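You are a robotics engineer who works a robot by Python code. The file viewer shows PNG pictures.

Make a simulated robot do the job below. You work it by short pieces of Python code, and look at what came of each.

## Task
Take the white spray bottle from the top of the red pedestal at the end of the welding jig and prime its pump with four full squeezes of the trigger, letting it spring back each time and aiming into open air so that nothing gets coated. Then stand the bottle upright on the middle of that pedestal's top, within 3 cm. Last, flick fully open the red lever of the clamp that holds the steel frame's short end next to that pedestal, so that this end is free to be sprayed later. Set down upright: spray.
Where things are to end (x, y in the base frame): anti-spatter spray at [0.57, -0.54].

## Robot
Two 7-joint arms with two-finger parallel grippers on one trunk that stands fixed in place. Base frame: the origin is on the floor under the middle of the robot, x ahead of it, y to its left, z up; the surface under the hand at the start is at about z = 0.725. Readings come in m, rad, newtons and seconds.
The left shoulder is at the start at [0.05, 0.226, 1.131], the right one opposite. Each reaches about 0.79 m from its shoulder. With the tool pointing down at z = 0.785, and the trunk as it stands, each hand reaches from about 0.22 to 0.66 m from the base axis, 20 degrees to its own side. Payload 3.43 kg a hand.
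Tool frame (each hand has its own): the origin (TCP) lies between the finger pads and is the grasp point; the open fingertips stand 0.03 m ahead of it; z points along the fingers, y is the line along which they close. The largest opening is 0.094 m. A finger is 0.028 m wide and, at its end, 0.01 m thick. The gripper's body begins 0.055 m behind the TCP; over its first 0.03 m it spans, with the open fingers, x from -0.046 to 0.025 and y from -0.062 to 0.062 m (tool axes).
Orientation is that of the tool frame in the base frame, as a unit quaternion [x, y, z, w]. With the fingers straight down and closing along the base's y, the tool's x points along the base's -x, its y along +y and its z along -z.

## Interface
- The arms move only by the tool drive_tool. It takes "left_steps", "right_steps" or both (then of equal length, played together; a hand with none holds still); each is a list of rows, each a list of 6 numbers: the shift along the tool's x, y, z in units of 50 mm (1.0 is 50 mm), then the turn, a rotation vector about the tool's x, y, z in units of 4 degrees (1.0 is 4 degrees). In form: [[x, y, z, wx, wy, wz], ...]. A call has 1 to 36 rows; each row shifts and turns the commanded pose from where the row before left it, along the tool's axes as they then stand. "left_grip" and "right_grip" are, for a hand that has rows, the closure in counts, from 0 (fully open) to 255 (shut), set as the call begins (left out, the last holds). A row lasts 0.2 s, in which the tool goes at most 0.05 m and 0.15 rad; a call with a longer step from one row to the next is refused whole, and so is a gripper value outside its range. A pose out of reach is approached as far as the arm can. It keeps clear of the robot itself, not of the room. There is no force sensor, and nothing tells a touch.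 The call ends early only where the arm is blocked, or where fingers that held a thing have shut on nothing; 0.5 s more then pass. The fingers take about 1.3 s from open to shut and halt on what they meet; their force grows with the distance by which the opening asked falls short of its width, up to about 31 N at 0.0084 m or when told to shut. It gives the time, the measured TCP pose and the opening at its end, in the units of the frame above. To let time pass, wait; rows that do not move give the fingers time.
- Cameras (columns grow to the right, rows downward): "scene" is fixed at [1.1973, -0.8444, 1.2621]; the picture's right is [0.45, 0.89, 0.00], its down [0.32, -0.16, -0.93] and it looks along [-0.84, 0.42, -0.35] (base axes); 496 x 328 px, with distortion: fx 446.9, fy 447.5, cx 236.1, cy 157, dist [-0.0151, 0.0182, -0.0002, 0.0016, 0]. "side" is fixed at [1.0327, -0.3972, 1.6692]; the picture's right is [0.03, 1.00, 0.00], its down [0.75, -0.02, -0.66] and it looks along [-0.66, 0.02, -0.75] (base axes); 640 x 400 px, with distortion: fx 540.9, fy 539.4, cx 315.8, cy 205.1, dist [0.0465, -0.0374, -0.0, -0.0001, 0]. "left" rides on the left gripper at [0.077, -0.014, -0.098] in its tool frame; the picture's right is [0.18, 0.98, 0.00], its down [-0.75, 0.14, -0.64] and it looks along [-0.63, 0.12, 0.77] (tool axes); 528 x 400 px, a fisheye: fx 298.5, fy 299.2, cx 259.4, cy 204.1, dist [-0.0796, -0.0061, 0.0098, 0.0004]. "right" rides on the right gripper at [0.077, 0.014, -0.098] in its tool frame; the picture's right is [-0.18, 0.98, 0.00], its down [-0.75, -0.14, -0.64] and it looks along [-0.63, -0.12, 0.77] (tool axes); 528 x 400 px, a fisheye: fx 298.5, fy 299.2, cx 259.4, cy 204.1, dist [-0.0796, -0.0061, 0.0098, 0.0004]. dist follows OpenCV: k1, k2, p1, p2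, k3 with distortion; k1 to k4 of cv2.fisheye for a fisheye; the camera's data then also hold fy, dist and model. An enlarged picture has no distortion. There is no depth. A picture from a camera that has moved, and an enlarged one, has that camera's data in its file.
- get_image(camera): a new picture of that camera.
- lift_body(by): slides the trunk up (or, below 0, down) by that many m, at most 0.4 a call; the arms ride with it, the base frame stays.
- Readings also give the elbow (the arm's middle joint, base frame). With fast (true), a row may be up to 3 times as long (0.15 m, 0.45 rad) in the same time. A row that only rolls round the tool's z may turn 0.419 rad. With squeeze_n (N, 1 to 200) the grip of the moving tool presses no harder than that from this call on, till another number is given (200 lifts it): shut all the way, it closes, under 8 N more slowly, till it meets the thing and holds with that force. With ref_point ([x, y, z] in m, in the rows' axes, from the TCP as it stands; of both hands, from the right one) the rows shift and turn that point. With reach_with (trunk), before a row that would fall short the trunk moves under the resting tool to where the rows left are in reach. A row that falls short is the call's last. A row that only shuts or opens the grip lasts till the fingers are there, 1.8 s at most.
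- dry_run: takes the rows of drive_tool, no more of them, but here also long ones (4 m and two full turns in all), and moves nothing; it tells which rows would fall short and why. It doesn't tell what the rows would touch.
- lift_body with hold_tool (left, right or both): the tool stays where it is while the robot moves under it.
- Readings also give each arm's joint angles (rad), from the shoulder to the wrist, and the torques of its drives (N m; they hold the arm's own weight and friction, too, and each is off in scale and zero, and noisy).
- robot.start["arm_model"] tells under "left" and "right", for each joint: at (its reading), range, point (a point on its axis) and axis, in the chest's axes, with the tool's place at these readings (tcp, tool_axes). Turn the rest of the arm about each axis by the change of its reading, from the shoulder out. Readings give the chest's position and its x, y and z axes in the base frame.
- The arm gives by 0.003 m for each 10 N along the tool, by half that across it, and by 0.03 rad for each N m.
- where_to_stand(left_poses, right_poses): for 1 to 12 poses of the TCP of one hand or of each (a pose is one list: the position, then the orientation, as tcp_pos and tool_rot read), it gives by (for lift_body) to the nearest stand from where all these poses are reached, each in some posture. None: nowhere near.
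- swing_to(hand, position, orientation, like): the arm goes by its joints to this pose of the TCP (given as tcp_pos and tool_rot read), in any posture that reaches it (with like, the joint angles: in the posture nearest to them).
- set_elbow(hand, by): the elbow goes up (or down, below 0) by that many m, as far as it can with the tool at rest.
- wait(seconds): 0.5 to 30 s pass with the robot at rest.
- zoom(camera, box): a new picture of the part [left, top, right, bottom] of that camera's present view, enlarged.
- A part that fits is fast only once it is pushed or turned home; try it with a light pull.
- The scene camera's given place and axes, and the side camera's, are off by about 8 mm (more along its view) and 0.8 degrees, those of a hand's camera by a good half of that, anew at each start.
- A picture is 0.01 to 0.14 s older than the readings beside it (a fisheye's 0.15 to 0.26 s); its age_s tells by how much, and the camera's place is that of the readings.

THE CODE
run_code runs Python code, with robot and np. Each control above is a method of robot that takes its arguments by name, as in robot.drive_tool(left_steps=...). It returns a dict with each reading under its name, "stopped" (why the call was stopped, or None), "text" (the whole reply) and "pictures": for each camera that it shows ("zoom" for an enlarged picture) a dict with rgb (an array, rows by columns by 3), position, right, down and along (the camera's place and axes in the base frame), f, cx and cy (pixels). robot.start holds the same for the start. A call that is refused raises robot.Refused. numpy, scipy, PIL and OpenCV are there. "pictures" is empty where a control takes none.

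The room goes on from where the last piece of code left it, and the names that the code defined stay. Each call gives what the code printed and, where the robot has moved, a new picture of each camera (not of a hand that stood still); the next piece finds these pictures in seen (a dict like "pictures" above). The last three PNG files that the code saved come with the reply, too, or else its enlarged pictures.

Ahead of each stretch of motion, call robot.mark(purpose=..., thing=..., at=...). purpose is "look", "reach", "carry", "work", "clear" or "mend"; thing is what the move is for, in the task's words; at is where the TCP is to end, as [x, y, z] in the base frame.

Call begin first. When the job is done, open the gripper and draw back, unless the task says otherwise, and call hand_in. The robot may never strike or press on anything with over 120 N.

Request:
begin()

```text
The code runs in /workdir/runs/start0.
time_s: 0.0
left_tcp_pos: [0.4447, -0.015, 1.1208]
left_tool_rot: [0.0, 1.0, 0.001, 0.0]
left_gripper_width: 0.0941
left_joint angles: [1.932, 0.141, -1.473, 1.326, -1.251, 1.792, -1.902]
left_joint torques: [13.16, 1.6, 5.35, -1.33, 0.09, 0.15, -0.05]
left_elbow: [0.3343, 0.251, 1.2392]
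right_tcp_pos: [0.1614, -0.5622, 1.0785]
right_tool_rot: [0.0, 1.0, 0.0, 0.001]
right_gripper_width: 0.0941
right_joint angles: [1.944, 0.232, 1.281, 1.901, 1.164, 1.632, 0.942]
right_joint torques: [7.58, -3.08, -5.87, -1.69, -0.08, 0.04, 0.07]
right_elbow: [0.3188, -0.3142, 1.2415]
trunk travel left (down, up): [-0.159, 0.108]
chest position: [0.0004, 0.0004, 1.1307]
chest axes: [[1.0, 0.0, 0.0], [0.0, 1.0, 0.0], [0.0, 0.0, 1.0]]
at 0 s; pictures: scene, right, left, side
```

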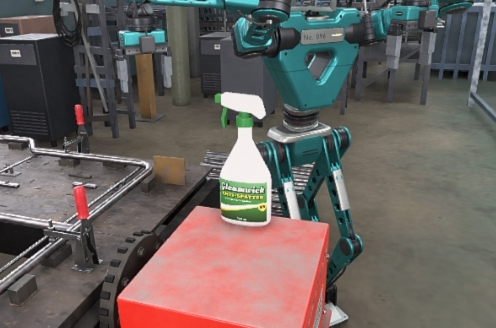

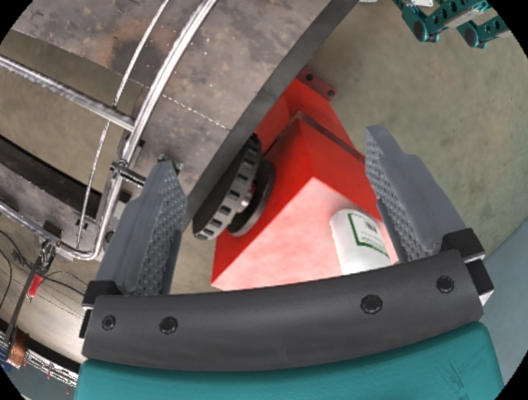

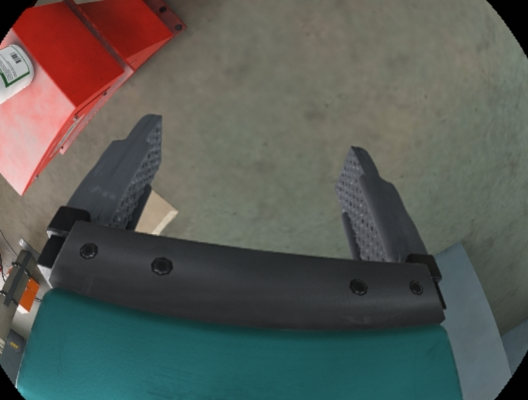

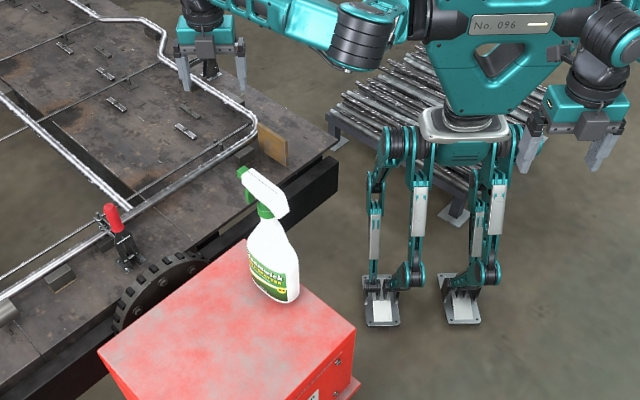

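```python
print(robot.start.keys())
print(robot.start['arm_model'])
for k,p in robot.start['pictures'].items():
    print(k,{a:(b if a!='rgb' else b.shape) for a,b in p.items()})
z1=robot.zoom(camera='scene',box=[195,80,295,150])
z2=robot.zoom(camera='side',box=[215,155,325,235])
z3=robot.zoom(camera='scene',box=[170,80,330,240])
```

```text
dict_keys(['stopped', 'text', 'time_s', 'left_tcp_pos', 'left_tool_rot', 'left_gripper_width', 'left_joint angles', 'left_joint torques', 'left_elbow', 'right_tcp_pos', 'right_tool_rot', 'right_gripper_width', 'right_joint angles', 'right_joint torques', 'right_elbow', 'trunk travel left (down, up)', 'chest position', 'chest axes', 'pictures', 'arm_model'])
{'left': {'at': [1.93278, 0.14067, -1.47376, 1.32593, -1.2507, 1.79333, -1.90189], 'range': [[-1.15192, 2.96706], [-0.40143, 2.56563], [-2.56563, 2.56563], [0.03491, 2.51327], [-2.86234, 2.86234], [-2.00713, 2.00713], [-3.00197, 3.00197]], 'point': [[0.05, 0.1612, 0.0], [0.05, 0.2256, 0.0], [0.1344, 0.2384, 0.0319], [0.3332, 0.2485, 0.1093], [0.3806, 0.1693, 0.1362], [0.4442, -0.015, 0.1804], [0.4442, -0.0151, 0.1254]], 'axis': [[0.0, -1.0, 0.0], [-0.3541, 0.0, 0.9352], [-0.926, -0.1403, -0.3506], [0.3651, -0.0959, -0.926], [-0.3179, 0.922, -0.2209], [0.9454, 0.3258, -0.0008], [0.0007, 0.0005, 1.0]], 'slides': [False, False, False, False, False, False, False], 'tcp': [0.4441, -0.0151, -0.0096], 'tool_axes': [[-1.0, -0.0007, 0.0007], [-0.0007, 1.0, -0.0005], [-0.0007, -0.0005, -1.0]]}, 'right': {'at': [1.94395, 0.23248, 1.28037, 1.90119, 1.16431, 1.63136, 0.94213], 'range': [[-1.15192, 2.96706], [-0.40143, 2.56563], [-2.56563, 2.56563], [0.03491, 2.51327], [-2.86234, 2.86234], [-2.00713, 2.00713], [-3.00197, 3.00197]], 'point': [[0.05, -0.1612, 0.0], [0.05, -0.2256, 0.0], [0.1326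, -0.2466, 0.0323], [0.3191, -0.3142, 0.1115], [0.279, -0.4006, 0.1252], [0.1616, -0.562, 0.1374], [0.1617, -0.562, 0.0824]], 'axis': [[0.0, -1.0, 0.0], [0.3646, 0.0, -0.9312], [0.9061, -0.2303, 0.3548], [0.2879, -0.2787, -0.9162], [-0.5871, -0.8072, 0.0611], [0.8088, -0.5881, 0.0016], [0.0009, -0.0014, -1.0]], 'slides': [False, False, False, False, False, False, False], 'tcp': [0.1618, -0.5622, -0.0526], 'tool_axes': [[-1.0, 0.0, -0.0009], [0.0, 1.0, -0.0014], [0.0009, -0.0014, -1.0]]}}
scene {'position': array([ 1.1973, -0.8444,  1.2621]), 'right': array([0.4479, 0.8941, 0.    ]), 'down': array([ 0.3173, -0.159 , -0.9349]), 'along': array([-0.8359,  0.4188, -0.3549]), 'f': 446.9, 'cx': 236.1, 'cy': 157.0, 'fy': 447.5, 'dist': array([-0.0151,  0.0182, -0.0002,  0.0016,  0.    ]), 'model': 'radial', 'age_s': 0.043, 'rgb': (328, 496, 3)}
right {'position': array([ 0.0841, -0.547 ,  1.1759]), 'right': array([ 0.1823,  0.9832, -0.0024]), 'down': array([ 0.7527, -0.138 ,  0.6437]), 'along': array([ 0.6325, -0.1192, -0.7653]), 'f': 298.5, 'cx': 259.4, 'cy': 204.1, 'fy': 299.2, 'dist': array([-0.0796, -0.0061,  0.0098,  0.0004]), 'model': 'fisheye', 'age_s': 0.207, 'rgb': (400, 528, 3)}
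left {'position': array([ 0.3675, -0.029 ,  1.2199]), 'right': array([-0.184 ,  0.9829, -0.0017]), 'down': array([0.754 , 0.1423, 0.6412]), 'along': array([ 0.6304,  0.1167, -0.7674]), 'f': 298.5, 'cx': 259.4, 'cy': 204.1, 'fy': 299.2, 'dist': array([-0.0796, -0.0061,  0.0098,  0.0004]), 'model': 'fisheye', 'age_s': 0.217, 'rgb': (400, 528, 3)}
side {'position': array([ 1.0327, -0.3972,  1.6692]), 'right': array([0.033 , 0.9995, 0.    ]), 'down': array([ 0.7466, -0.0246, -0.6648]), 'along': array([-0.6644,  0.0219, -0.747 ]), 'f': 540.9, 'cx': 315.8, 'cy': 205.1, 'fy': 539.4, 'dist': array([ 0.0465, -0.0374, -0.    , -0.0001,  0.    ]), 'model': 'radial', 'age_s': 0.057, 'rgb': (400, 640, 3)}
at 0 s; pictures: 002_zoom.png, 003_zoom.png, 004_zoom.png
```

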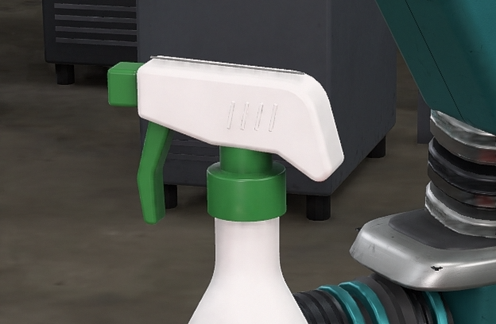

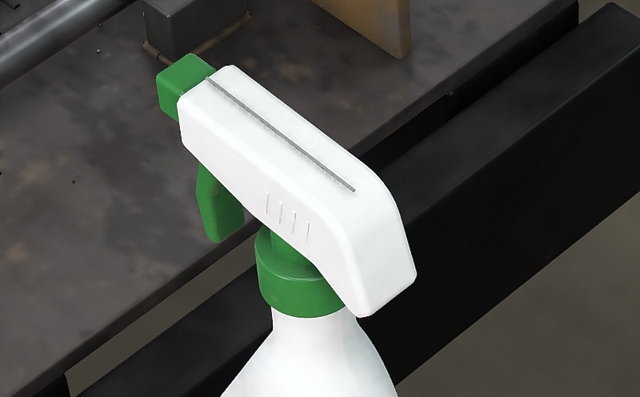

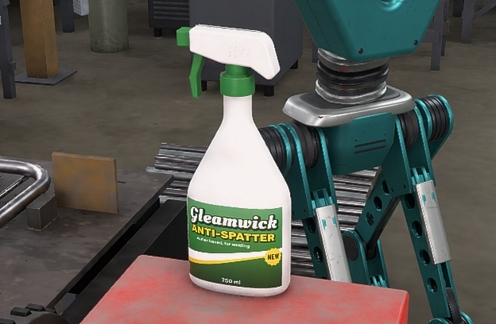

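```python
for z in (z1,z2,z3):
    p=z['pictures']['zoom']; print({a:(b if a!='rgb' else b.shape) for a,b in p.items()})
z4=robot.zoom(camera='scene',box=[20,175,160,285])
z5=robot.zoom(camera='side',box=[55,190,200,280])
z6=robot.zoom(camera='side',box=[190,155,370,315])
```

```text
{'position': array([ 1.1973, -0.8444,  1.2621]), 'right': array([0.4479, 0.8941, 0.    ]), 'down': array([ 0.3173, -0.159 , -0.9349]), 'along': array([-0.8359,  0.4188, -0.3549]), 'f': 2071.0, 'cx': 206.8, 'cy': 356.7, 'age_s': 0.043, 'rgb': (324, 496, 3)}
{'position': array([ 1.0327, -0.3972,  1.6692]), 'right': array([0.033 , 0.9995, 0.    ]), 'down': array([ 0.7466, -0.0246, -0.6648]), 'along': array([-0.6644,  0.0219, -0.747 ]), 'f': 2677.4, 'cx': 546.3, 'cy': 248.4, 'age_s': 0.057, 'rgb': (397, 640, 3)}
{'position': array([ 1.1973, -0.8444,  1.2621]), 'right': array([0.4479, 0.8941, 0.    ]), 'down': array([ 0.3173, -0.159 , -0.9349]), 'along': array([-0.8359,  0.4188, -0.3549]), 'f': 905.8, 'cx': 219.9, 'cy': 155.9, 'age_s': 0.043, 'rgb': (324, 496, 3)}
at 0 s; pictures: 005_zoom.png, 006_zoom.png, 007_zoom.png
```

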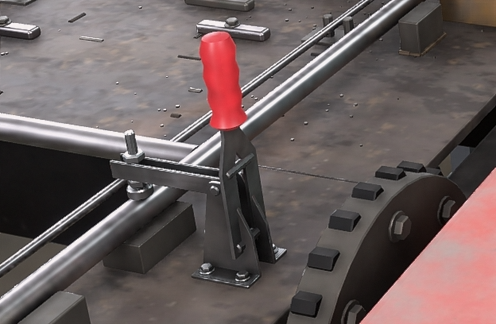

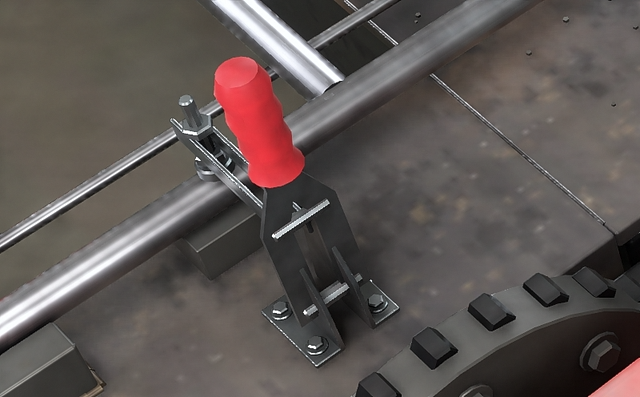

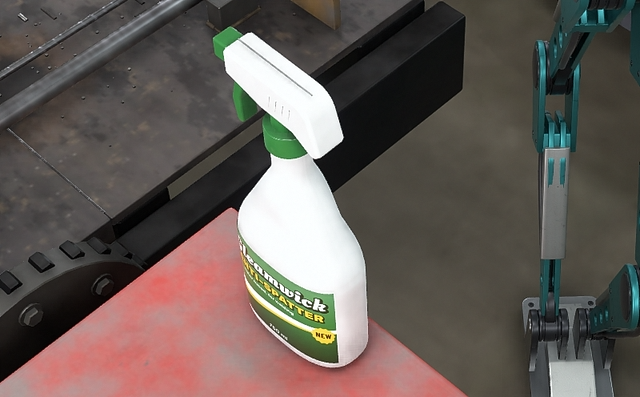

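```python
import cv2
from PIL import Image, ImageDraw
from scipy.spatial.transform import Rotation as R
np.set_printoptions(precision=4,suppress=True)
def P(z): return z['pictures']['zoom']
def ray(p,u,v):
    f=p['f']; fy=p.get('fy',f)
    K=np.array([[f,0,p['cx']],[0,fy,p['cy']],[0,0,1.]])
    pt=np.array([[[u,v]]],float)
    m=p.get('model')
    if m=='fisheye':
        x,y=cv2.fisheye.undistortPoints(pt,K,np.array(p['dist'],float)).ravel()
    elif m=='radial':
        x,y=cv2.undistortPoints(pt,K,np.array(p['dist'],float)).ravel()
    else:
        x,y=(u-p['cx'])/f,(v-p['cy'])/fy
    d=x*np.array(p['right'])+y*np.array(p['down'])+np.array(p['along'])
    return np.array(p['position'],float),d/np.linalg.norm(d)
def proj(p,X):
    X=np.atleast_2d(np.array(X,float))
    M=np.array([p['right'],p['down'],p['along']])
    c=(X-p['position'])@M.T
    f=p['f']; fy=p.get('fy',f)
    K=np.array([[f,0,p['cx']],[0,fy,p['cy']],[0,0,1.]])
    m=p.get('model')
    if m=='fisheye':
        uv=cv2.fisheye.projectPoints(c.reshape(-1,1,3),np.zeros(3),np.zeros(3),K,np.array(p['dist'],float))[0]
    else:
        uv=cv2.projectPoints(c.reshape(-1,1,3),np.zeros(3),np.zeros(3),K,np.array(p['dist'],float) if m=='radial' else np.zeros(5))[0]
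    return uv.reshape(-1,2).squeeze()
def tri(*obs):
    A=np.zeros((3,3));b=np.zeros(3);rs=[]
    for p,u,v in obs:
        o,d=ray(p,u,v);rs.append((o,d))
        Q=np.eye(3)-np.outer(d,d);A+=Q;b+=Q@o
    X=np.linalg.solve(A,b)
    return X,np.array([np.linalg.norm(np.cross(X-o,d)) for o,d in rs])
def onz(p,u,v,z):
    o,d=ray(p,u,v);return o+d*(z-o[2])/d[2]
S=robot.start['pictures']
print('ridge front',tri((P(z1),151,56),(P(z2),207,78)))
print('ridge back',tri((P(z1),306,74),(P(z2),355,191)))
print('trigger tip',tri((P(z1),154,222),(P(z2),228,238)))
print('lever top',tri((P(z4),216,36),(P(z5),237,70)))
print('spindle top',tri((P(z4),129,132),(P(z5),185,100)))
print('ped corners')
for a,b in [((196,206),(248,238)),((329,224),(355,328)),((118,298),(97,350))]:
    print(tri((S['scene'],*a),(S['side'],*b)))
z7=robot.zoom(camera='scene',box=[100,180,350,328])
z8=robot.zoom(camera='side',box=[80,220,380,400])
z9=robot.zoom(camera='right',box=[180,80,440,300])
```

```text
ridge front (array([ 0.4271, -0.4845,  1.0733]), array([0., 0.]))
ridge back (array([ 0.4749, -0.4373,  1.0706]), array([0.0001, 0.0001]))
trigger tip (array([ 0.4301, -0.4846,  1.0016]), array([0.0007, 0.0007]))
lever top (array([ 0.3358, -0.765 ,  0.8943]), array([0.0036, 0.0036]))
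spindle top (array([ 0.2759, -0.8268,  0.8072]), array([0.004, 0.004]))
ped corners
(array([ 0.3384, -0.515 ,  0.7937]), array([0.0018, 0.0018]))
(array([ 0.5609, -0.3125,  0.8089]), array([0.0002, 0.0002]))
(array([ 0.5875, -0.7543,  0.8025]), array([0.0049, 0.0049]))
at 0 s; pictures: 008_zoom.png, 009_zoom.png, 010_zoom.png
```

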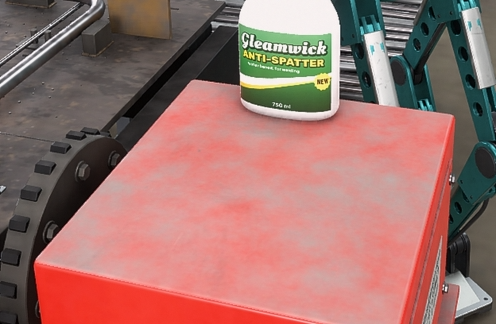

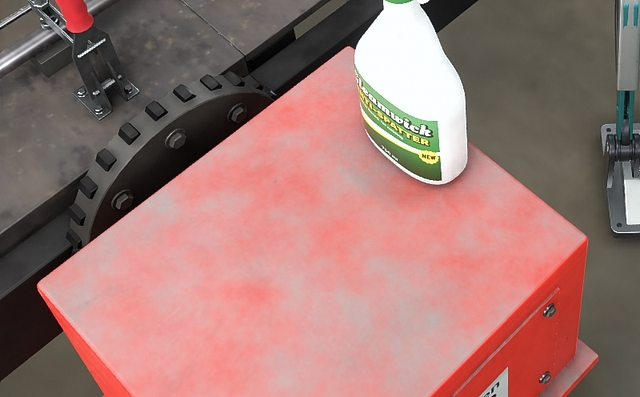

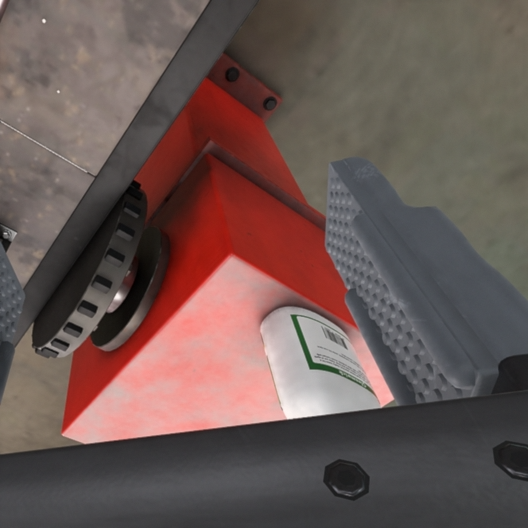

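```python
za=robot.zoom(camera='side',box=[160,30,270,100])
zb=robot.zoom(camera='side',box=[505,105,630,185])
zc=robot.zoom(camera='scene',box=[100,35,190,100])
zd=robot.zoom(camera='scene',box=[365,15,455,80])
def sv(name,img,s=1):
    im=Image.fromarray(img)
    if s!=1: im=im.resize((int(im.width*s),int(im.height*s)),Image.LANCZOS)
    im.save(name)
sv('a.png',P(za)['rgb']);sv('b.png',P(zb)['rgb'])
sv('c.png',np.vstack([P(zc)['rgb'],P(zd)['rgb']]))
print(P(zc)['rgb'].shape)
st=robot.start
def pose(r,h): return np.array(r[h+'_tcp_pos'],float),R.from_quat(r[h+'_tool_rot'])
for z,h in ((za,'right'),(zb,'left'),(zc,'right'),(zd,'left')):
    p,q=pose(st,h)
    print(h,proj(P(z),[p+q.apply([0,s*0.047,0.03]) for s in (-1,1)]))
```

```text
(324, 496, 3)
right [[177.4405 303.7984]
 [456.1465 298.3352]]
left [[102.5485 292.6597]
 [403.7539 285.2524]]
right [[160.5025 252.0041]
 [353.1922 234.207 ]]
left [[174.4267 263.3017]
 [322.0165 247.9563]]
at 0 s; pictures: a.png, b.png, c.png
```

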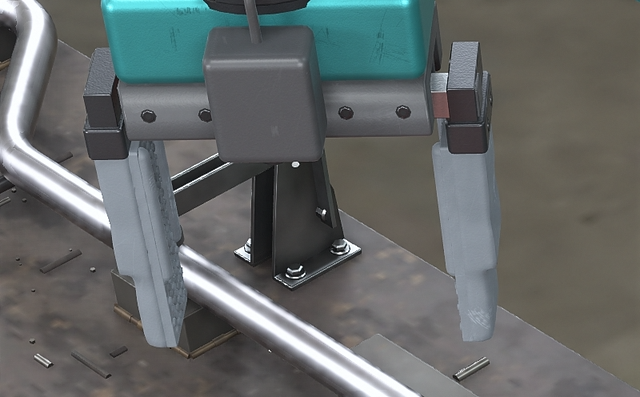

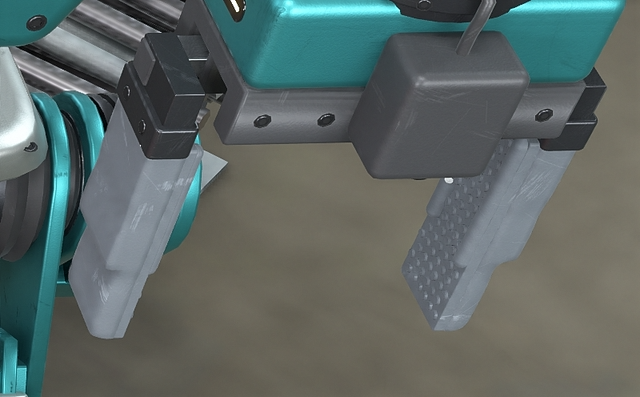

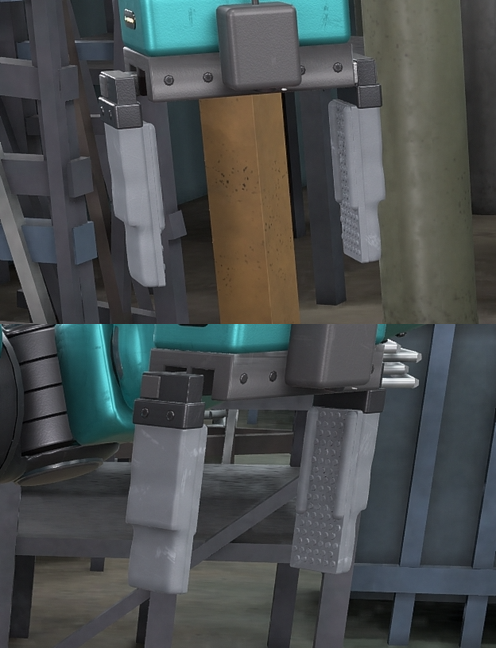

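```python
def overlay(p,polys,name,s=1,col=(255,0,0)):
    im=Image.fromarray(p['rgb']).resize((int(p['rgb'].shape[1]*s),int(p['rgb'].shape[0]*s)),Image.LANCZOS)
    d=ImageDraw.Draw(im)
    for pts in polys:
        uv=(np.atleast_2d(proj(p,pts))+0.5)*s-0.5
        if len(uv)>1: d.line([tuple(a) for a in uv],fill=col,width=1)
        else: d.ellipse([uv[0,0]-2,uv[0,1]-2,uv[0,0]+2,uv[0,1]+2],outline=col)
    if name: im.save(name)
    return im
def fingers(r,h,w=None):
    p,q=pose(r,h); w=r[h+'_gripper_width'] if w is None else w
    return [[p+q.apply([x,s*w/2,z]) for x,z in [(-.014,-.03),(-.014,.03),(.014,.03),(.014,-.03)]] for s in (-1,1)]
overlay(S['right'],fingers(st,'right'),'a.png',2)
overlay(S['left'],fingers(st,'left'),'b.png',2)
overlay(P(zb),fingers(st,'left'),'c.png',2)
```

```text
at 0 s; pictures: a.png, b.png, c.png
```

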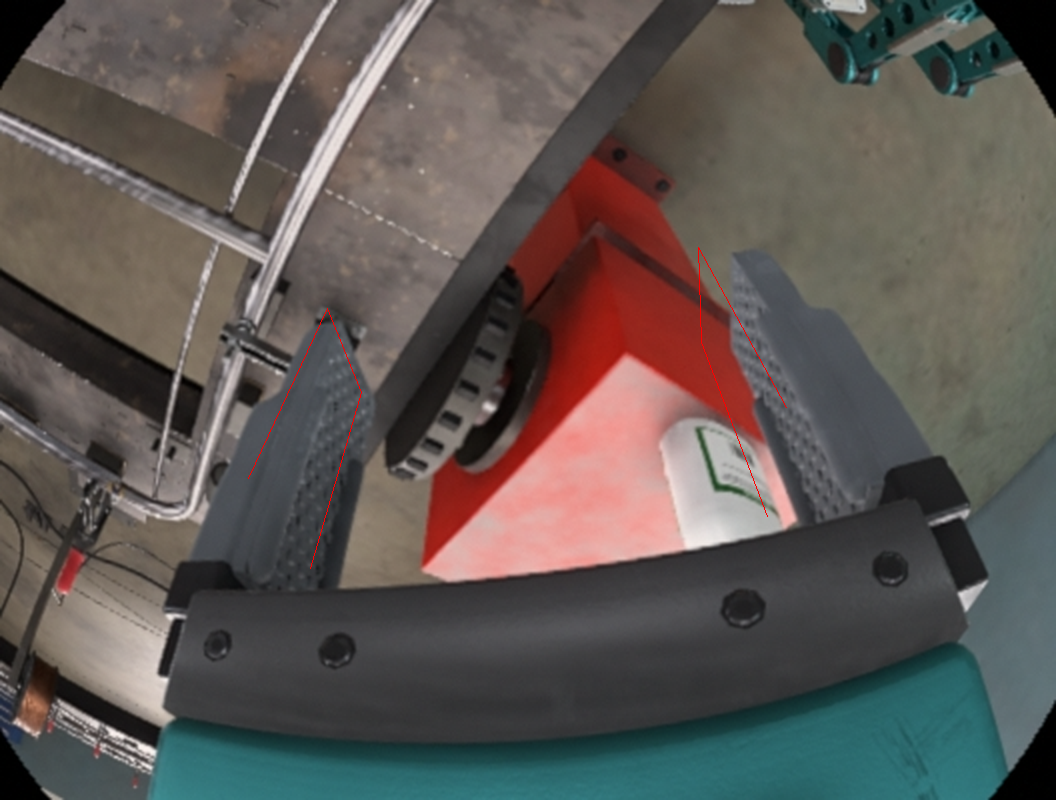

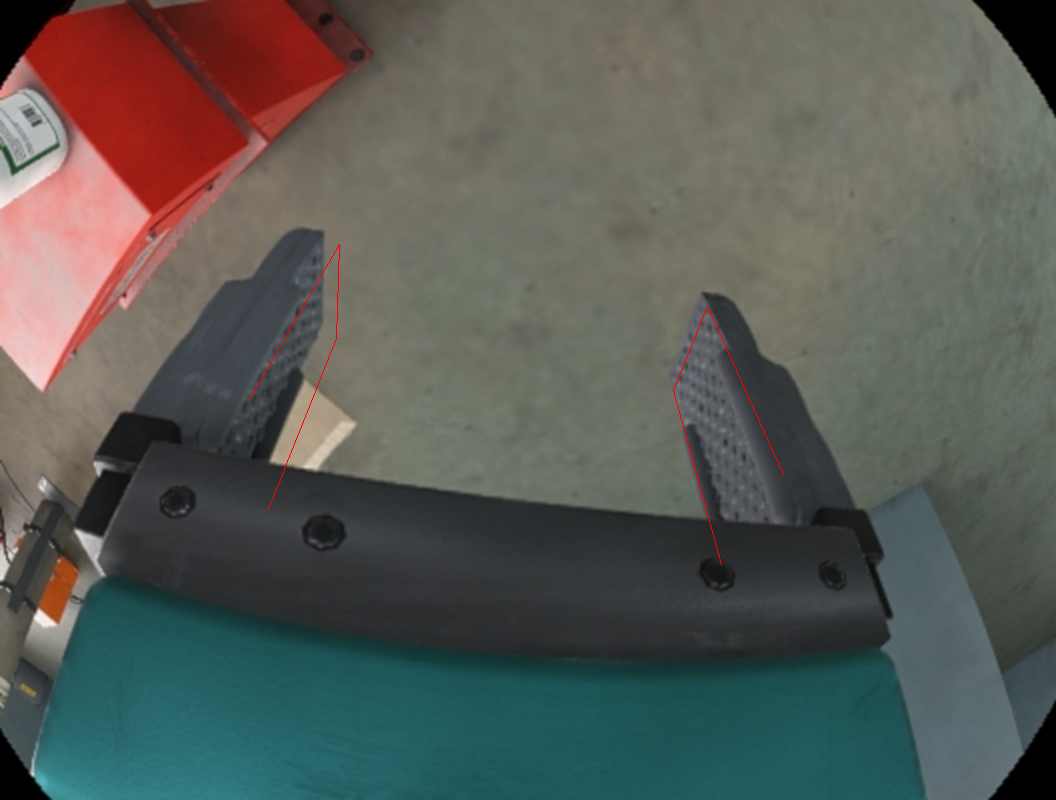

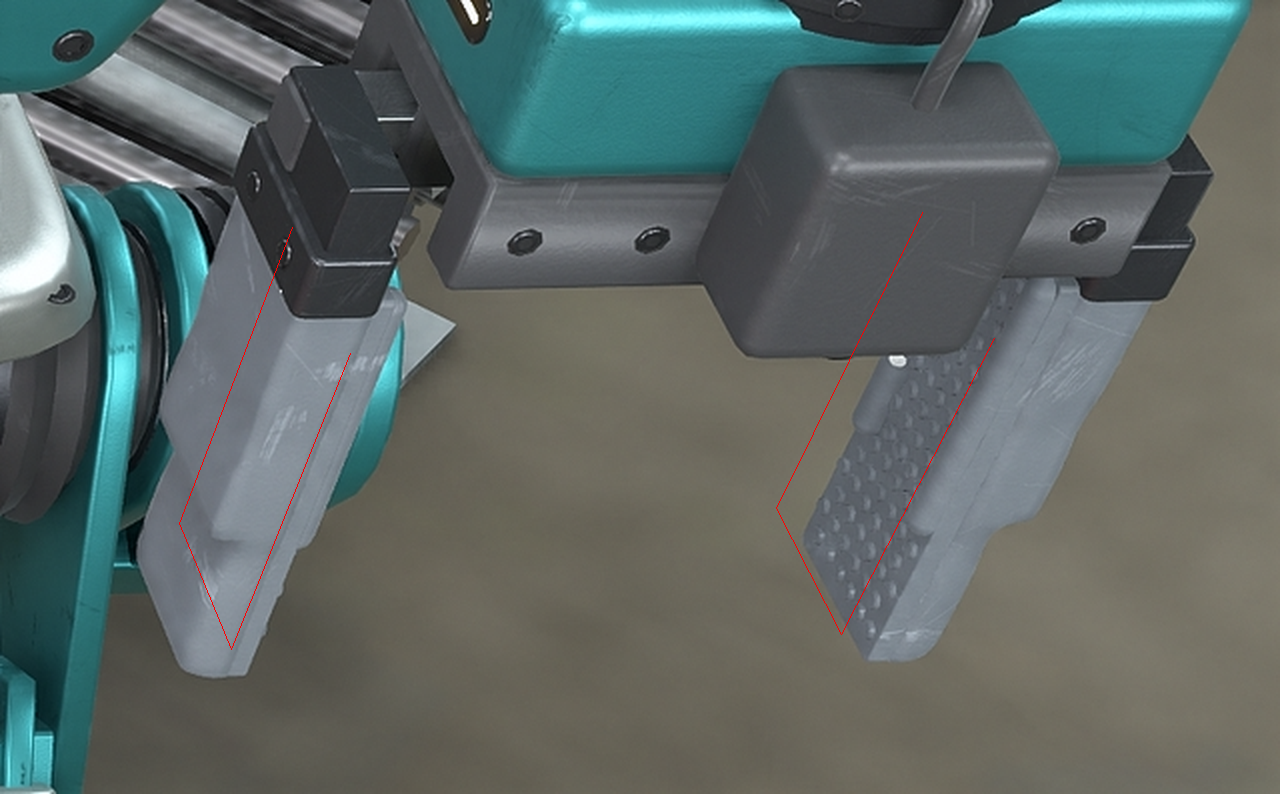

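```python
from scipy.optimize import least_squares
CAMS=['scene','side','left','right']
def wrap(p,cam,r=None):
    p=dict(p);p['cam']=cam
    if cam in('left','right'): p['tool']=pose(r,cam)
    return p
cal={c:np.zeros(6) for c in CAMS}
def C(p,cal_=None):
    c=(cal_ or cal)[p['cam']]
    M=np.array([p['right'],p['down'],p['along']]).T
    u,_,vt=np.linalg.svd(M);M=u@vt
    M2=M@R.from_rotvec(c[3:]).as_matrix()
    q=dict(p);q['position']=np.array(p['position'])+M@c[:3]
    q['right'],q['down'],q['along']=M2.T
    return q
W={}
for n,z,c in [('z1',z1,'scene'),('z2',z2,'side'),('z3',z3,'scene'),('z4',z4,'scene'),('z5',z5,'side'),('z6',z6,'side'),('z7',z7,'scene'),('z8',z8,'side'),('z9',z9,'right'),('za',za,'side'),('zb',zb,'side'),('zc',zc,'scene'),('zd',zd,'scene')]:
    W[n]=wrap(P(z),c,st)
for c in CAMS: W[c+'0']=wrap(S[c],c,st)
def tp(r,h,x,s,w=None):
    p,q=pose(r,h); w=r[h+'_gripper_width'] if w is None else w
    return p+q.apply([x*0.014,s*w/2,0.03])
known=[('zb',tp(st,'left',-1,-1),123,337),('zb',tp(st,'left',-1,1),434,330),('zb',tp(st,'left',1,1),402,270),
('za',tp(st,'right',-1,-1),178,346),('za',tp(st,'right',-1,1),464,341),
('zc',tp(st,'right',-1,-1),165,286),('zc',tp(st,'right',-1,1),363,263),('zc',tp(st,'right',1,1),343,251),
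('zd',tp(st,'left',-1,-1),188,267),('zd',tp(st,'left',-1,1),337,249),('zd',tp(st,'left',1,1),290,243),
('right0',tp(st,'right',1,1),366.3,126.3),('right0',tp(st,'right',-1,1),365.5,172),('right0',tp(st,'right',1,-1),171,161),('right0',tp(st,'right',-1,-1),187,201),
('left0',tp(st,'left',1,-1),161.8,115.3),('left0',tp(st,'left',-1,-1),161,162),('left0',tp(st,'left',1,1),351.5,146),('left0',tp(st,'left',-1,1),335,187)]
ties={'A':[('z7',192,80),('z8',349,46),('z9',232,254)],
'B':[('z7',453,115),('z8',587,237),('left0',75.8,106.8)],
'C':[('z7',35,262),('z8',38,285),('z9',62,434)],
'rf':[('z1',151,56),('z2',207,78)],'rb':[('z1',306,74),('z2',355,191)],
'spin':[('z4',129,132),('z5',185,100)],
'b1':[('z4',207,266),('z5',280,306)],'b2':[('z4',243,273),('z5',316,342)]}
def solve(verbose=True):
    names=list(ties)
    X0=np.array([tri(*[(C(W[n]),u,v) for n,u,v in ties[k]])[0] for k in names])
    def sig(p,X): 
        return np.hypot(1.2 if 'model' not in p else 0.8, p['f']*0.0003/np.linalg.norm(X-p['position']))
    def res(x,show=False):
        cl={c:x[6*i:6*i+6] for i,c in enumerate(CAMS)}
        X=dict(zip(names,x[24:].reshape(-1,3)))
        CC={n:C(W[n],cl) for n in set([k[0] for k in known]+[o[0] for k in ties for o in ties[k]]+['left0'])}
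        r=[]
        for c in CAMS:
            k=1 if c in('scene','side') else 0.55
            r+=list(cl[c][:3]/(k*np.array([.005,.005,.009])))+list(cl[c][3:]/(k*0.009))
        for n,Y,u,v in known:
            p=CC[n];e=proj(p,Y)-[u,v];s=np.hypot(sig(p,Y),p['f']*0.001/np.linalg.norm(Y-p['position']))
            r+=list(e/s)
            if show: print(n,e.round(1),end='; ')
        for k in names:
            for n,u,v in ties[k]:
                p=CC[n];e=proj(p,X[k])-[u,v];r+=list(e/sig(p,X[k]))
                if show: print(k,n,e.round(1),end='; ')
        r+=[(X['A'][2]-X['B'][2])/.001,(X['A'][2]-X['C'][2])/.001,(X['rf'][2]-X['rb'][2])/.002,(X['b1'][2]-X['b2'][2])/.0007]
        r+=[np.dot(X['B']-X['A'],X['C']-X['A'])/0.3/0.0015]
        D=X['B']+X['C']-X['A'];e=proj(CC['left0'],D)-[22.3,195];r+=list(e/1.0)
        if show: print('D',e)
        r+=list(((X['B']+X['C'])[:2]/2-[.57,-.54])/.004)
        return np.array(r)
    x0=np.r_[np.concatenate([cal[c] for c in CAMS]),X0.ravel()]
    s=least_squares(res,x0,x_scale=0.01,loss='soft_l1',f_scale=2)
    if verbose: res(s.x,True)
    for i,c in enumerate(CAMS): cal[c]=s.x[6*i:6*i+6]; print(c,cal[c])
    X=dict(zip(names,s.x[24:].reshape(-1,3)))
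    print('cost',s.cost)
    for k in X: print(k,X[k])
    return X
X=solve()
print((X['B']+X['C'])/2,np.linalg.norm(X['B']-X['A']),np.linalg.norm(X['C']-X['A']))
```

```text
zb [2.6 1.5]; zb [-1.4  1.3]; zb [-2.3 -1.8]; za [ 2.1 -2.1]; za [-2.4 -2.6]; zc [ 2.5 -0.9]; zc [-2.2 -0.4]; zc [-0.6  1.7]; zd [1.3 1.7]; zd [-0.1  0.5]; zd [-0.3 -1.3]; right0 [-1.2 -0.5]; right0 [-0.3  2.7]; right0 [-0.6 -3.5]; right0 [1.4 0.2]; left0 [ 1.7 -0.5]; left0 [1.5 0.8]; left0 [-0.6 -0.4]; left0 [-0.8  1.8]; A z7 [0.7 0.3]; A z8 [-0.6  0. ]; A z9 [0.  0.5]; B z7 [0.4 0. ]; B z8 [0.2 0.1]; B left0 [-0.3 -0.7]; C z7 [ 0.2 -0.2]; C z8 [-0.2  0.1]; C z9 [-0.7 -0.7]; rf z1 [0.1 0.7]; rf z2 [-0.  -0.2]; rb z1 [-0.5 -1. ]; rb z2 [0.3 0.6]; spin z4 [0. 0.]; spin z5 [-0. -0.]; b1 z4 [-0.6 -0.4]; b1 z5 [0.4 0.4]; b2 z4 [-0.1 -0.1]; b2 z5 [0.1 0.1]; D [-0.6512  0.5505]
scene [-0.0014 -0.0051 -0.0042  0.0019 -0.0006  0.0205]
side [ 0.002   0.0014  0.0029  0.0067 -0.0043 -0.0013]
left [ 0.0031  0.0031  0.0032  0.     -0.0052  0.001 ]
right [-0.0051 -0.0024  0.0067  0.0028 -0.0066  0.0052]
cost 20.987828644488054
A [ 0.3458 -0.5221  0.8087]
B [ 0.5534 -0.313   0.8085]
C [ 0.583  -0.7566  0.8086]
rf [ 0.4297 -0.4849  1.0815]
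rb [ 0.4768 -0.438   1.0781]
spin [ 0.2778 -0.8275  0.8219]
b1 [ 0.3331 -0.7953  0.7324]
b2 [ 0.3548 -0.7737  0.7324]
[ 0.5682 -0.5348  0.8086] 0.29468455340236993 0.33349374151101635
at 0 s; pictures: none, as the robot has not moved
```

```python
def rectify(p,O,U,V,ur,vr,name=None,ppm=6000,grid=0.01):
    us=np.arange(ur[0],ur[1],1/ppm);vs=np.arange(vr[1],vr[0],-1/ppm)
    G=O+us[None,:,None]*U+vs[:,None,None]*V
    uv=proj(p,G.reshape(-1,3)).reshape(len(vs),len(us),2).astype(np.float32)
    im=Image.fromarray(cv2.remap(p['rgb'],uv[...,0],uv[...,1],cv2.INTER_CUBIC)).convert('RGBA')
    ov=Image.new('RGBA',im.size);d=ImageDraw.Draw(ov)
    for u in np.arange(np.ceil(ur[0]/grid),ur[1]/grid)*grid:
        x=(u-ur[0])*ppm;d.line([(x,0),(x,im.height)],fill=(0,200,255,90));d.text((x+2,2),'%d'%round(u*1000),fill=(255,255,0,255))
    for v in np.arange(np.ceil(vr[0]/grid),vr[1]/grid)*grid:
        y=(vr[1]-v)*ppm;d.line([(0,y),(im.width,y)],fill=(0,200,255,90));d.text((2,y+1),'%d'%round(v*1000),fill=(255,255,0,255))
    im=Image.alpha_composite(im,ov).convert('RGB')
    if name: im.save(name)
    return im
Z=np.array([0,0,1.])
n0=X['rf']-X['rb'];n0[2]=0;n0/=np.linalg.norm(n0);s0=np.cross(Z,n0)
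print(n0,s0,np.degrees(np.arctan2(n0[1],n0[0])))
def onplane(p,u,v,O,N):
    o,d=ray(p,u,v);return o+d*np.dot(O-o,N)/np.dot(d,N)
ax=onplane(C(W['z1']),246.5,215,X['rf'],s0);print(ax)
O0=np.array([ax[0],ax[1],0])
rectify(C(W['z1']),O0,-n0,Z,(-.08,.07),(.965,1.095),'a.png')
rectify(C(W['z3']),O0,-n0,Z,(-.1,.1),(.78,1.095),'b.png',ppm=2500,grid=.02)
overlay(C(W['z2']),[[O0+Z*.95,O0+Z*1.08]]+[[O0+Z*z+0.0165*(np.cos(a)*n0+np.sin(a)*s0) for a in np.linspace(0,6.29,40)] for z in (1.015,1.032)],'c.png',2)
```

```text
[-0.7082 -0.706   0.    ] [ 0.706  -0.7082  0.    ] -135.09193631422244
[ 0.4585 -0.4563  1.016 ]
at 0 s; pictures: a.png, b.png, c.png
```

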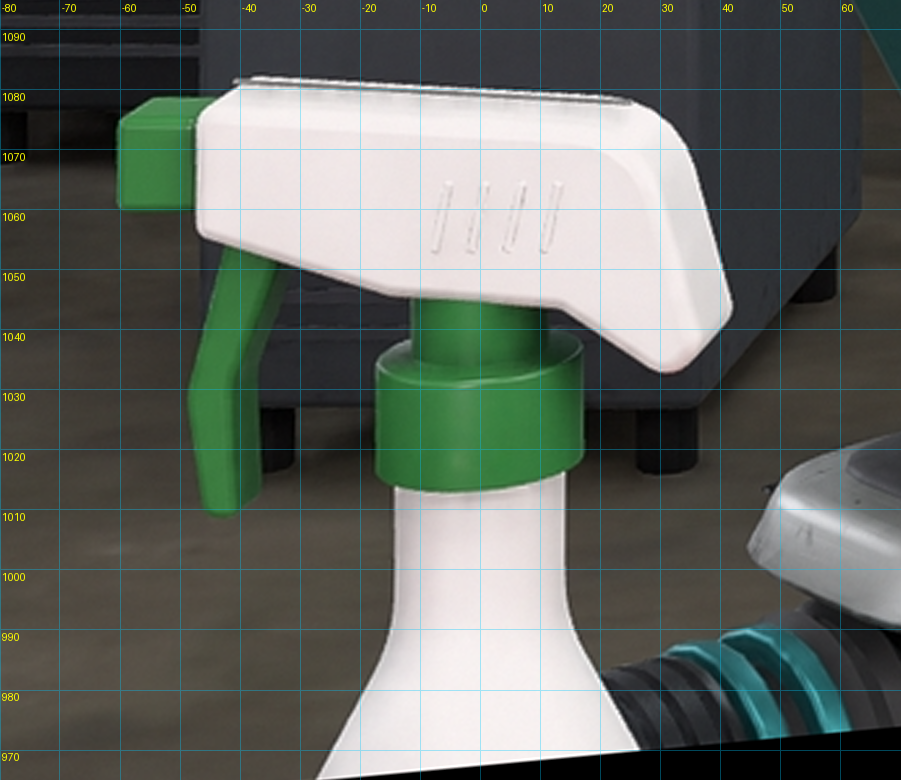

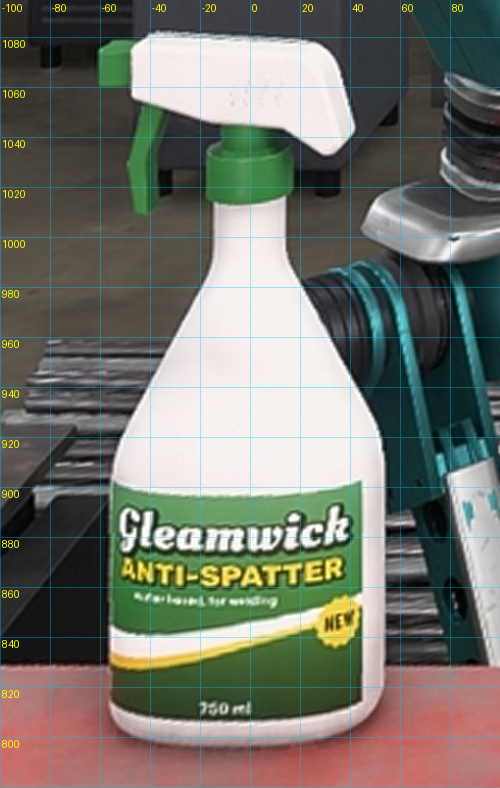

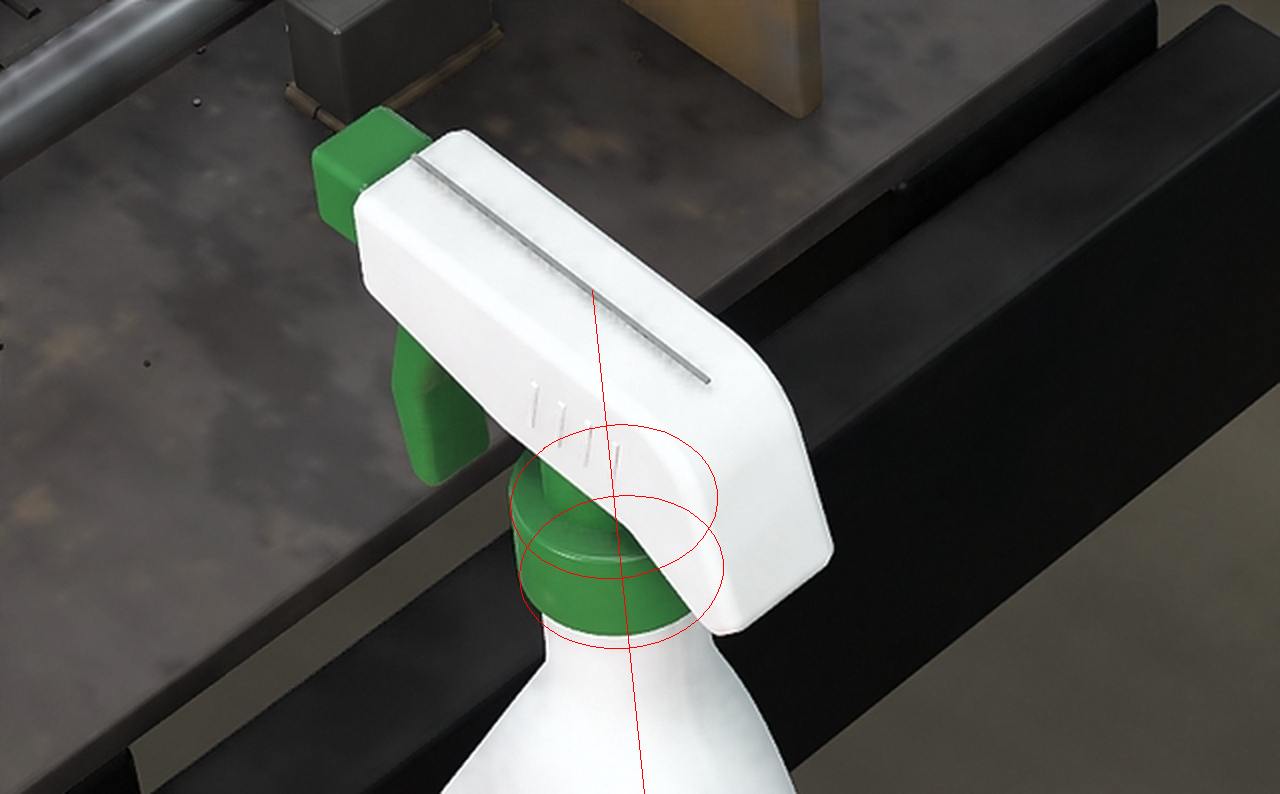

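```python
from scipy.spatial.transform import Slerp
AM=st['arm_model']
def fk(h,q,chest=1.1307):
    m=AM[h];T=np.eye(4);pts=[]
    for i in range(7):
        a=np.array(m['axis'][i]);a/=np.linalg.norm(a);p=np.array(m['point'][i])
        pts.append(T[:3,:3]@p+T[:3,3])
        Rm=R.from_rotvec(a*(q[i]-m['at'][i])).as_matrix()
        A=np.eye(4);A[:3,:3]=Rm;A[:3,3]=p-Rm@p;T=T@A
    off=np.array([0,0,chest])
    return T[:3,:3]@np.array(m['tcp'])+T[:3,3]+off,R.from_matrix(T[:3,:3]@np.array(m['tool_axes']).T),np.array(pts)+off
def ik(h,p,r,q0,chest=1.1307,w=0.01):
    rg=np.array(AM[h]['range']);q0=np.clip(q0,rg[:,0]+1e-3,rg[:,1]-1e-3)
    def f(q):
        a,b,_=fk(h,q,chest)
        m=np.minimum(q-rg[:,0],rg[:,1]-q)
        return np.r_[(a-p)*10,(b*r.inv()).as_rotvec()*3,w*(q-q0),0.1*np.maximum(0,0.35-m)]
    s=least_squares(f,q0,bounds=(rg[:,0],rg[:,1]))
    return s.x,np.linalg.norm(s.fun[:6])
def frame(z,x):
    z=np.array(z,float);z/=np.linalg.norm(z);x=np.array(x,float);x=x-z*(x@z);x/=np.linalg.norm(x)
    return R.from_matrix(np.array([x,np.cross(z,x),z]).T)
def yaw(a): return np.array([np.cos(np.radians(a)),np.sin(np.radians(a)),0])
def rows_of(p0,r0,poses):
    out=[]
    for p,r in poses:
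        out.append([float(v) for v in np.r_[r0.inv().apply(p-p0)/0.05,np.degrees((r0.inv()*r).as_rotvec())/4]])
        p0,r0=p,r
    return out
def lin(p0,r0,p1,r1,n,ease=False):
    t=np.arange(1,n+1)/n
    if ease: t=0.5-0.5*np.cos(np.pi*t)
    w=(r1*r0.inv()).as_rotvec()
    return [(p0+(p1-p0)*a,R.from_rotvec(w*a)*r0) for a in t]
def holdR(a,tilt=20):
    n=yaw(a);t=np.radians(tilt);return frame(-Z*np.cos(t)+n*np.sin(t),n)
pr,rr=pose(st,'right');pl,rl=pose(st,'left')
B0=O0+Z*1.072
def test(a,B,xs,dz=0.062,tilt=20):
    n=yaw(a);s=np.cross(Z,n)
    Rp=lin(pr,rr,B0+Z*.07,holdR(-135,tilt),4)+[(B0,holdR(-135,tilt)),(B0+Z*.04,holdR(-135,tilt))]
    Rp+=[(B0+Z*.04+(B-B0-Z*.04)*t,holdR(-135+(a+135)*t,tilt)) for t in np.arange(1,9)/8]
    T=B-Z*dz+n*0.014;rL=frame(-s,Z*xs)
    Lp=lin(pl,rl,T+s*.12,rL,6);Lp+=[Lp[-1]]*8
    Lp+=lin(T+s*.12,rL,T,rL,12);Rp+=[Rp[-1]]*12
    r=robot.dry_run(left_steps=rows_of(pl,rl,Lp),right_steps=rows_of(pr,rr,Rp))
    return r
r=test(30,np.array([.45,-.08,1.11]),1);print(r)
r=test(30,np.array([.45,-.08,1.11]),-1);print(r)
```

```text
{'stopped': None, 'text': "right hand would fall short: row 9, 10, 11, 12, 13, 14, 15, 16, 17, 18, 19, 20, 21, 22, 23, 24, 25, 26 (row 9: the arm would meet the robot's body; short by 0.028 m and 0.227 rad; another posture of the arm reaches the last pose; with reach_with the robot looks for a place from which the rows are in reach)", 'right hand would fall short': "row 9, 10, 11, 12, 13, 14, 15, 16, 17, 18, 19, 20, 21, 22, 23, 24, 25, 26 (row 9: the arm would meet the robot's body; short by 0.028 m and 0.227 rad; another posture of the arm reaches the last pose; with reach_with the robot looks for a place from which the rows are in reach)", 'pictures': {}}
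{'stopped': None, 'text': "right hand would fall short: row 9, 10, 11, 12, 13, 14, 15, 16, 17, 18, 19, 20, 21, 22, 23, 24, 25, 26 (row 9: the arm would meet the robot's body; short by 0.028 m and 0.227 rad; another posture of the arm reaches the last pose; with reach_with the robot looks for a place from which the rows are in reach)", 'right hand would fall short': "row 9, 10, 11, 12, 13, 14, 15, 16, 17, 18, 19, 20, 21, 22, 23, 24, 25, 26 (row 9: the arm would meet the robot's body; short by 0.028 m and 0.227 rad; another posture of the arm reaches the last pose; with reach_with the robot looks for a place from which the rows are in reach)", 'pictures': {}}
at 0 s; pictures: scene, side
```

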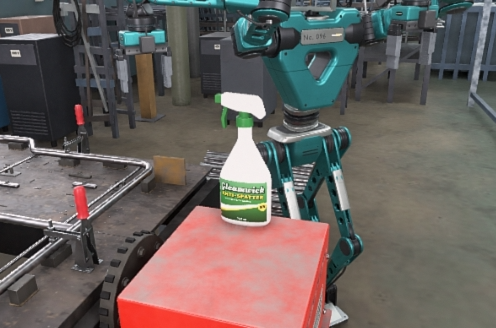

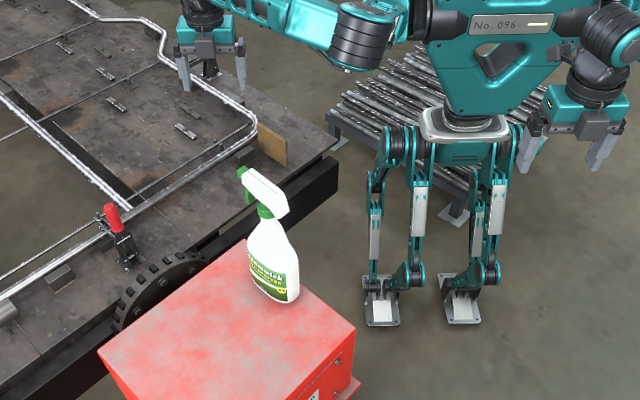

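```python
import time
t0=time.time()
for tilt in (20,35,50):
  for a,B in [(30,[.5,-.2,1.11]),(30,[.55,-.15,1.11]),(30,[.55,-.05,1.11]),(10,[.52,-.15,1.11]),(45,[.55,-.2,1.11])]:
    r=test(a,np.array(B),-1,tilt=tilt)
    print(tilt,a,B,r['text'][:420],'\n')
print(time.time()-t0)
```

```text
20 30 [0.5, -0.2, 1.11] right hand would fall short: row 10, 11, 12, 13, 14, 15, 16, 17, 18, 19, 20, 21, 22, 23, 24, 25, 26 (row 10: the arm would meet the robot's body; short by 0.009 m and 0.105 rad; another posture of the arm reaches the last pose; with reach_with the robot looks for a place from which the rows are in reach) 

20 30 [0.55, -0.15, 1.11] right hand would fall short: row 10, 11, 12, 13, 14, 15, 16, 17, 18, 19, 20, 21, 22, 23, 24, 25, 26 (row 10: joint 2, 6 at its end (1 is at the shoulder); short by 0.035 m and 0.297 rad; another posture of the arm reaches the last pose; with reach_with the robot looks for a place from which the rows are in reach) 

20 30 [0.55, -0.05, 1.11] right hand would fall short: row 9, 10, 11, 12, 13, 14, 15, 16, 17, 18, 19, 20, 21, 22, 23, 24, 25, 26 (row 9: joint 2, 6 at its end (1 is at the shoulder); short by 0.043 m and 0.297 rad; another posture of the arm reaches the last pose; with reach_with the robot looks for a place from which the rows are in reach) 

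20 10 [0.52, -0.15, 1.11] right hand would fall short: row 9, 10, 11, 12, 13, 14, 15, 16, 17, 18, 19, 20, 21, 22, 23, 24, 25, 26 (row 9: joint 2, 6 at its end (1 is at the shoulder); short by 0.006 m and 0.035 rad; another posture of the arm reaches the last pose; with reach_with the robot looks for a place from which the rows are in reach) 

20 45 [0.55, -0.2, 1.11] left hand would fall short: row 6, 7, 8, 9, 10, 11, 12, 13, 14, 15, 16, 17, 18, 19, 20, 21, 22, 23, 24, 25, 26 (row 6: joint 5 at its end (1 is at the shoulder); short by 0.023 m and 0.314 rad; another posture of the arm reaches the last pose; with reach_with the robot looks for a place from which the rows are in reach)
right hand would fall short: row 11, 12, 13, 14, 15, 16, 17, 18, 19, 20, 21, 22, 23, 24, 25, 26 (r 

35 30 [0.5, -0.2, 1.11] right hand would fall short: row 11, 12, 13, 14, 15, 16, 17, 18, 19, 20, 21, 22, 23, 24, 25, 26 (row 11: the arm would meet the robot's body; short by 0.019 m and 0.227 rad; another posture of the arm reaches the last pose; with reach_with the robot looks for a place from which the rows are in reach) 

35 30 [0.55, -0.15, 1.11] right hand would fall short: row 11, 12, 13, 14, 15, 16, 17, 18, 19, 20, 21, 22, 23, 24, 25, 26 (row 11: the arm would meet the robot's body; short by 0.024 m and 0.227 rad; another posture of the arm reaches the last pose; with reach_with the robot looks for a place from which the rows are in reach) 

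35 30 [0.55, -0.05, 1.11] right hand would fall short: row 9, 10, 11, 12, 13, 14, 15, 16, 17, 18, 19, 20, 21, 22, 23, 24, 25, 26 (row 9: the arm would meet the robot's body; short by 0.007 m and 0.052 rad; the last pose is in reach with the trunk moved by -0.05 m; with reach_with the robot looks for a place from which the rows are in reach) 

35 10 [0.52, -0.15, 1.11] right hand would fall short: row 10, 11, 12, 13, 14, 15, 16, 17, 18, 19, 20, 21, 22, 23, 24, 25, 26 (row 10: the arm would meet the robot's body; short by 0.004 m and 0.035 rad; another posture of the arm reaches the last pose; with reach_with the robot looks for a place from which the rows are in reach) 

35 45 [0.55, -0.2, 1.11] left hand would fall short: row 6, 7, 8, 9, 10, 11, 12, 13, 14, 15, 16, 17, 18, 19, 20, 21, 22, 23, 24, 25, 26 (row 6: joint 5 at its end (1 is at the shoulder); short by 0.023 m and 0.314 rad; another posture of the arm reaches the last pose; with reach_with the robot looks for a place from which the rows are in reach)
right hand would fall short: row 9, 10, 11, 12, 13, 14, 15, 16, 17, 18, 19, 20, 21, 22, 23, 24, 25 

50 30 [0.5, -0.2, 1.11] right hand would fall short: row 9, 13, 14, 15, 16, 17, 18, 19, 20, 21, 22, 23, 24, 25, 26 (row 9: the arm would meet the robot's body; short by 0.033 m and 0.367 rad; another posture of the arm reaches the last pose; with reach_with the robot looks for a place from which the rows are in reach) 

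50 30 [0.55, -0.15, 1.11] right hand would fall short: row 9, 13, 14, 15, 16, 17, 18, 19, 20, 21, 22, 23, 24, 25, 26 (row 9: the arm would meet the robot's body; short by 0.04 m and 0.367 rad; another posture of the arm reaches the last pose; with reach_with the robot looks for a place from which the rows are in reach) 

50 30 [0.55, -0.05, 1.11] right hand would fall short: row 8, 13, 14, 15, 16, 17, 18, 19, 20, 21, 22, 23, 24, 25, 26 (row 8: the arm would meet the robot's body; short by 0.008 m and 0.052 rad; another posture of the arm reaches the last pose; with reach_with the robot looks for a place from which the rows are in reach) 

50 10 [0.52, -0.15, 1.11] right hand would fall short: row 9, 14, 15, 16, 17, 18, 19, 20, 21, 22, 23, 24, 25, 26 (row 9: the arm would meet the robot's body; short by 0.035 m and 0.279 rad; another posture of the arm reaches the last pose; with reach_with the robot looks for a place from which the rows are in reach) 

50 45 [0.55, -0.2, 1.11] left hand would fall short: row 6, 7, 8, 9, 10, 11, 12, 13, 14, 15, 16, 17, 18, 19, 20, 21, 22, 23, 24, 25, 26 (row 6: joint 5 at its end (1 is at the shoulder); short by 0.023 m and 0.314 rad; another posture of the arm reaches the last pose; with reach_with the robot looks for a place from which the rows are in reach)
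right hand would fall short: row 9, 13, 14, 15, 16, 17, 18, 19, 20, 21, 22, 23, 24, 25, 26 (row 9: 

28.10621690750122
at 0 s; pictures: scene, side
```

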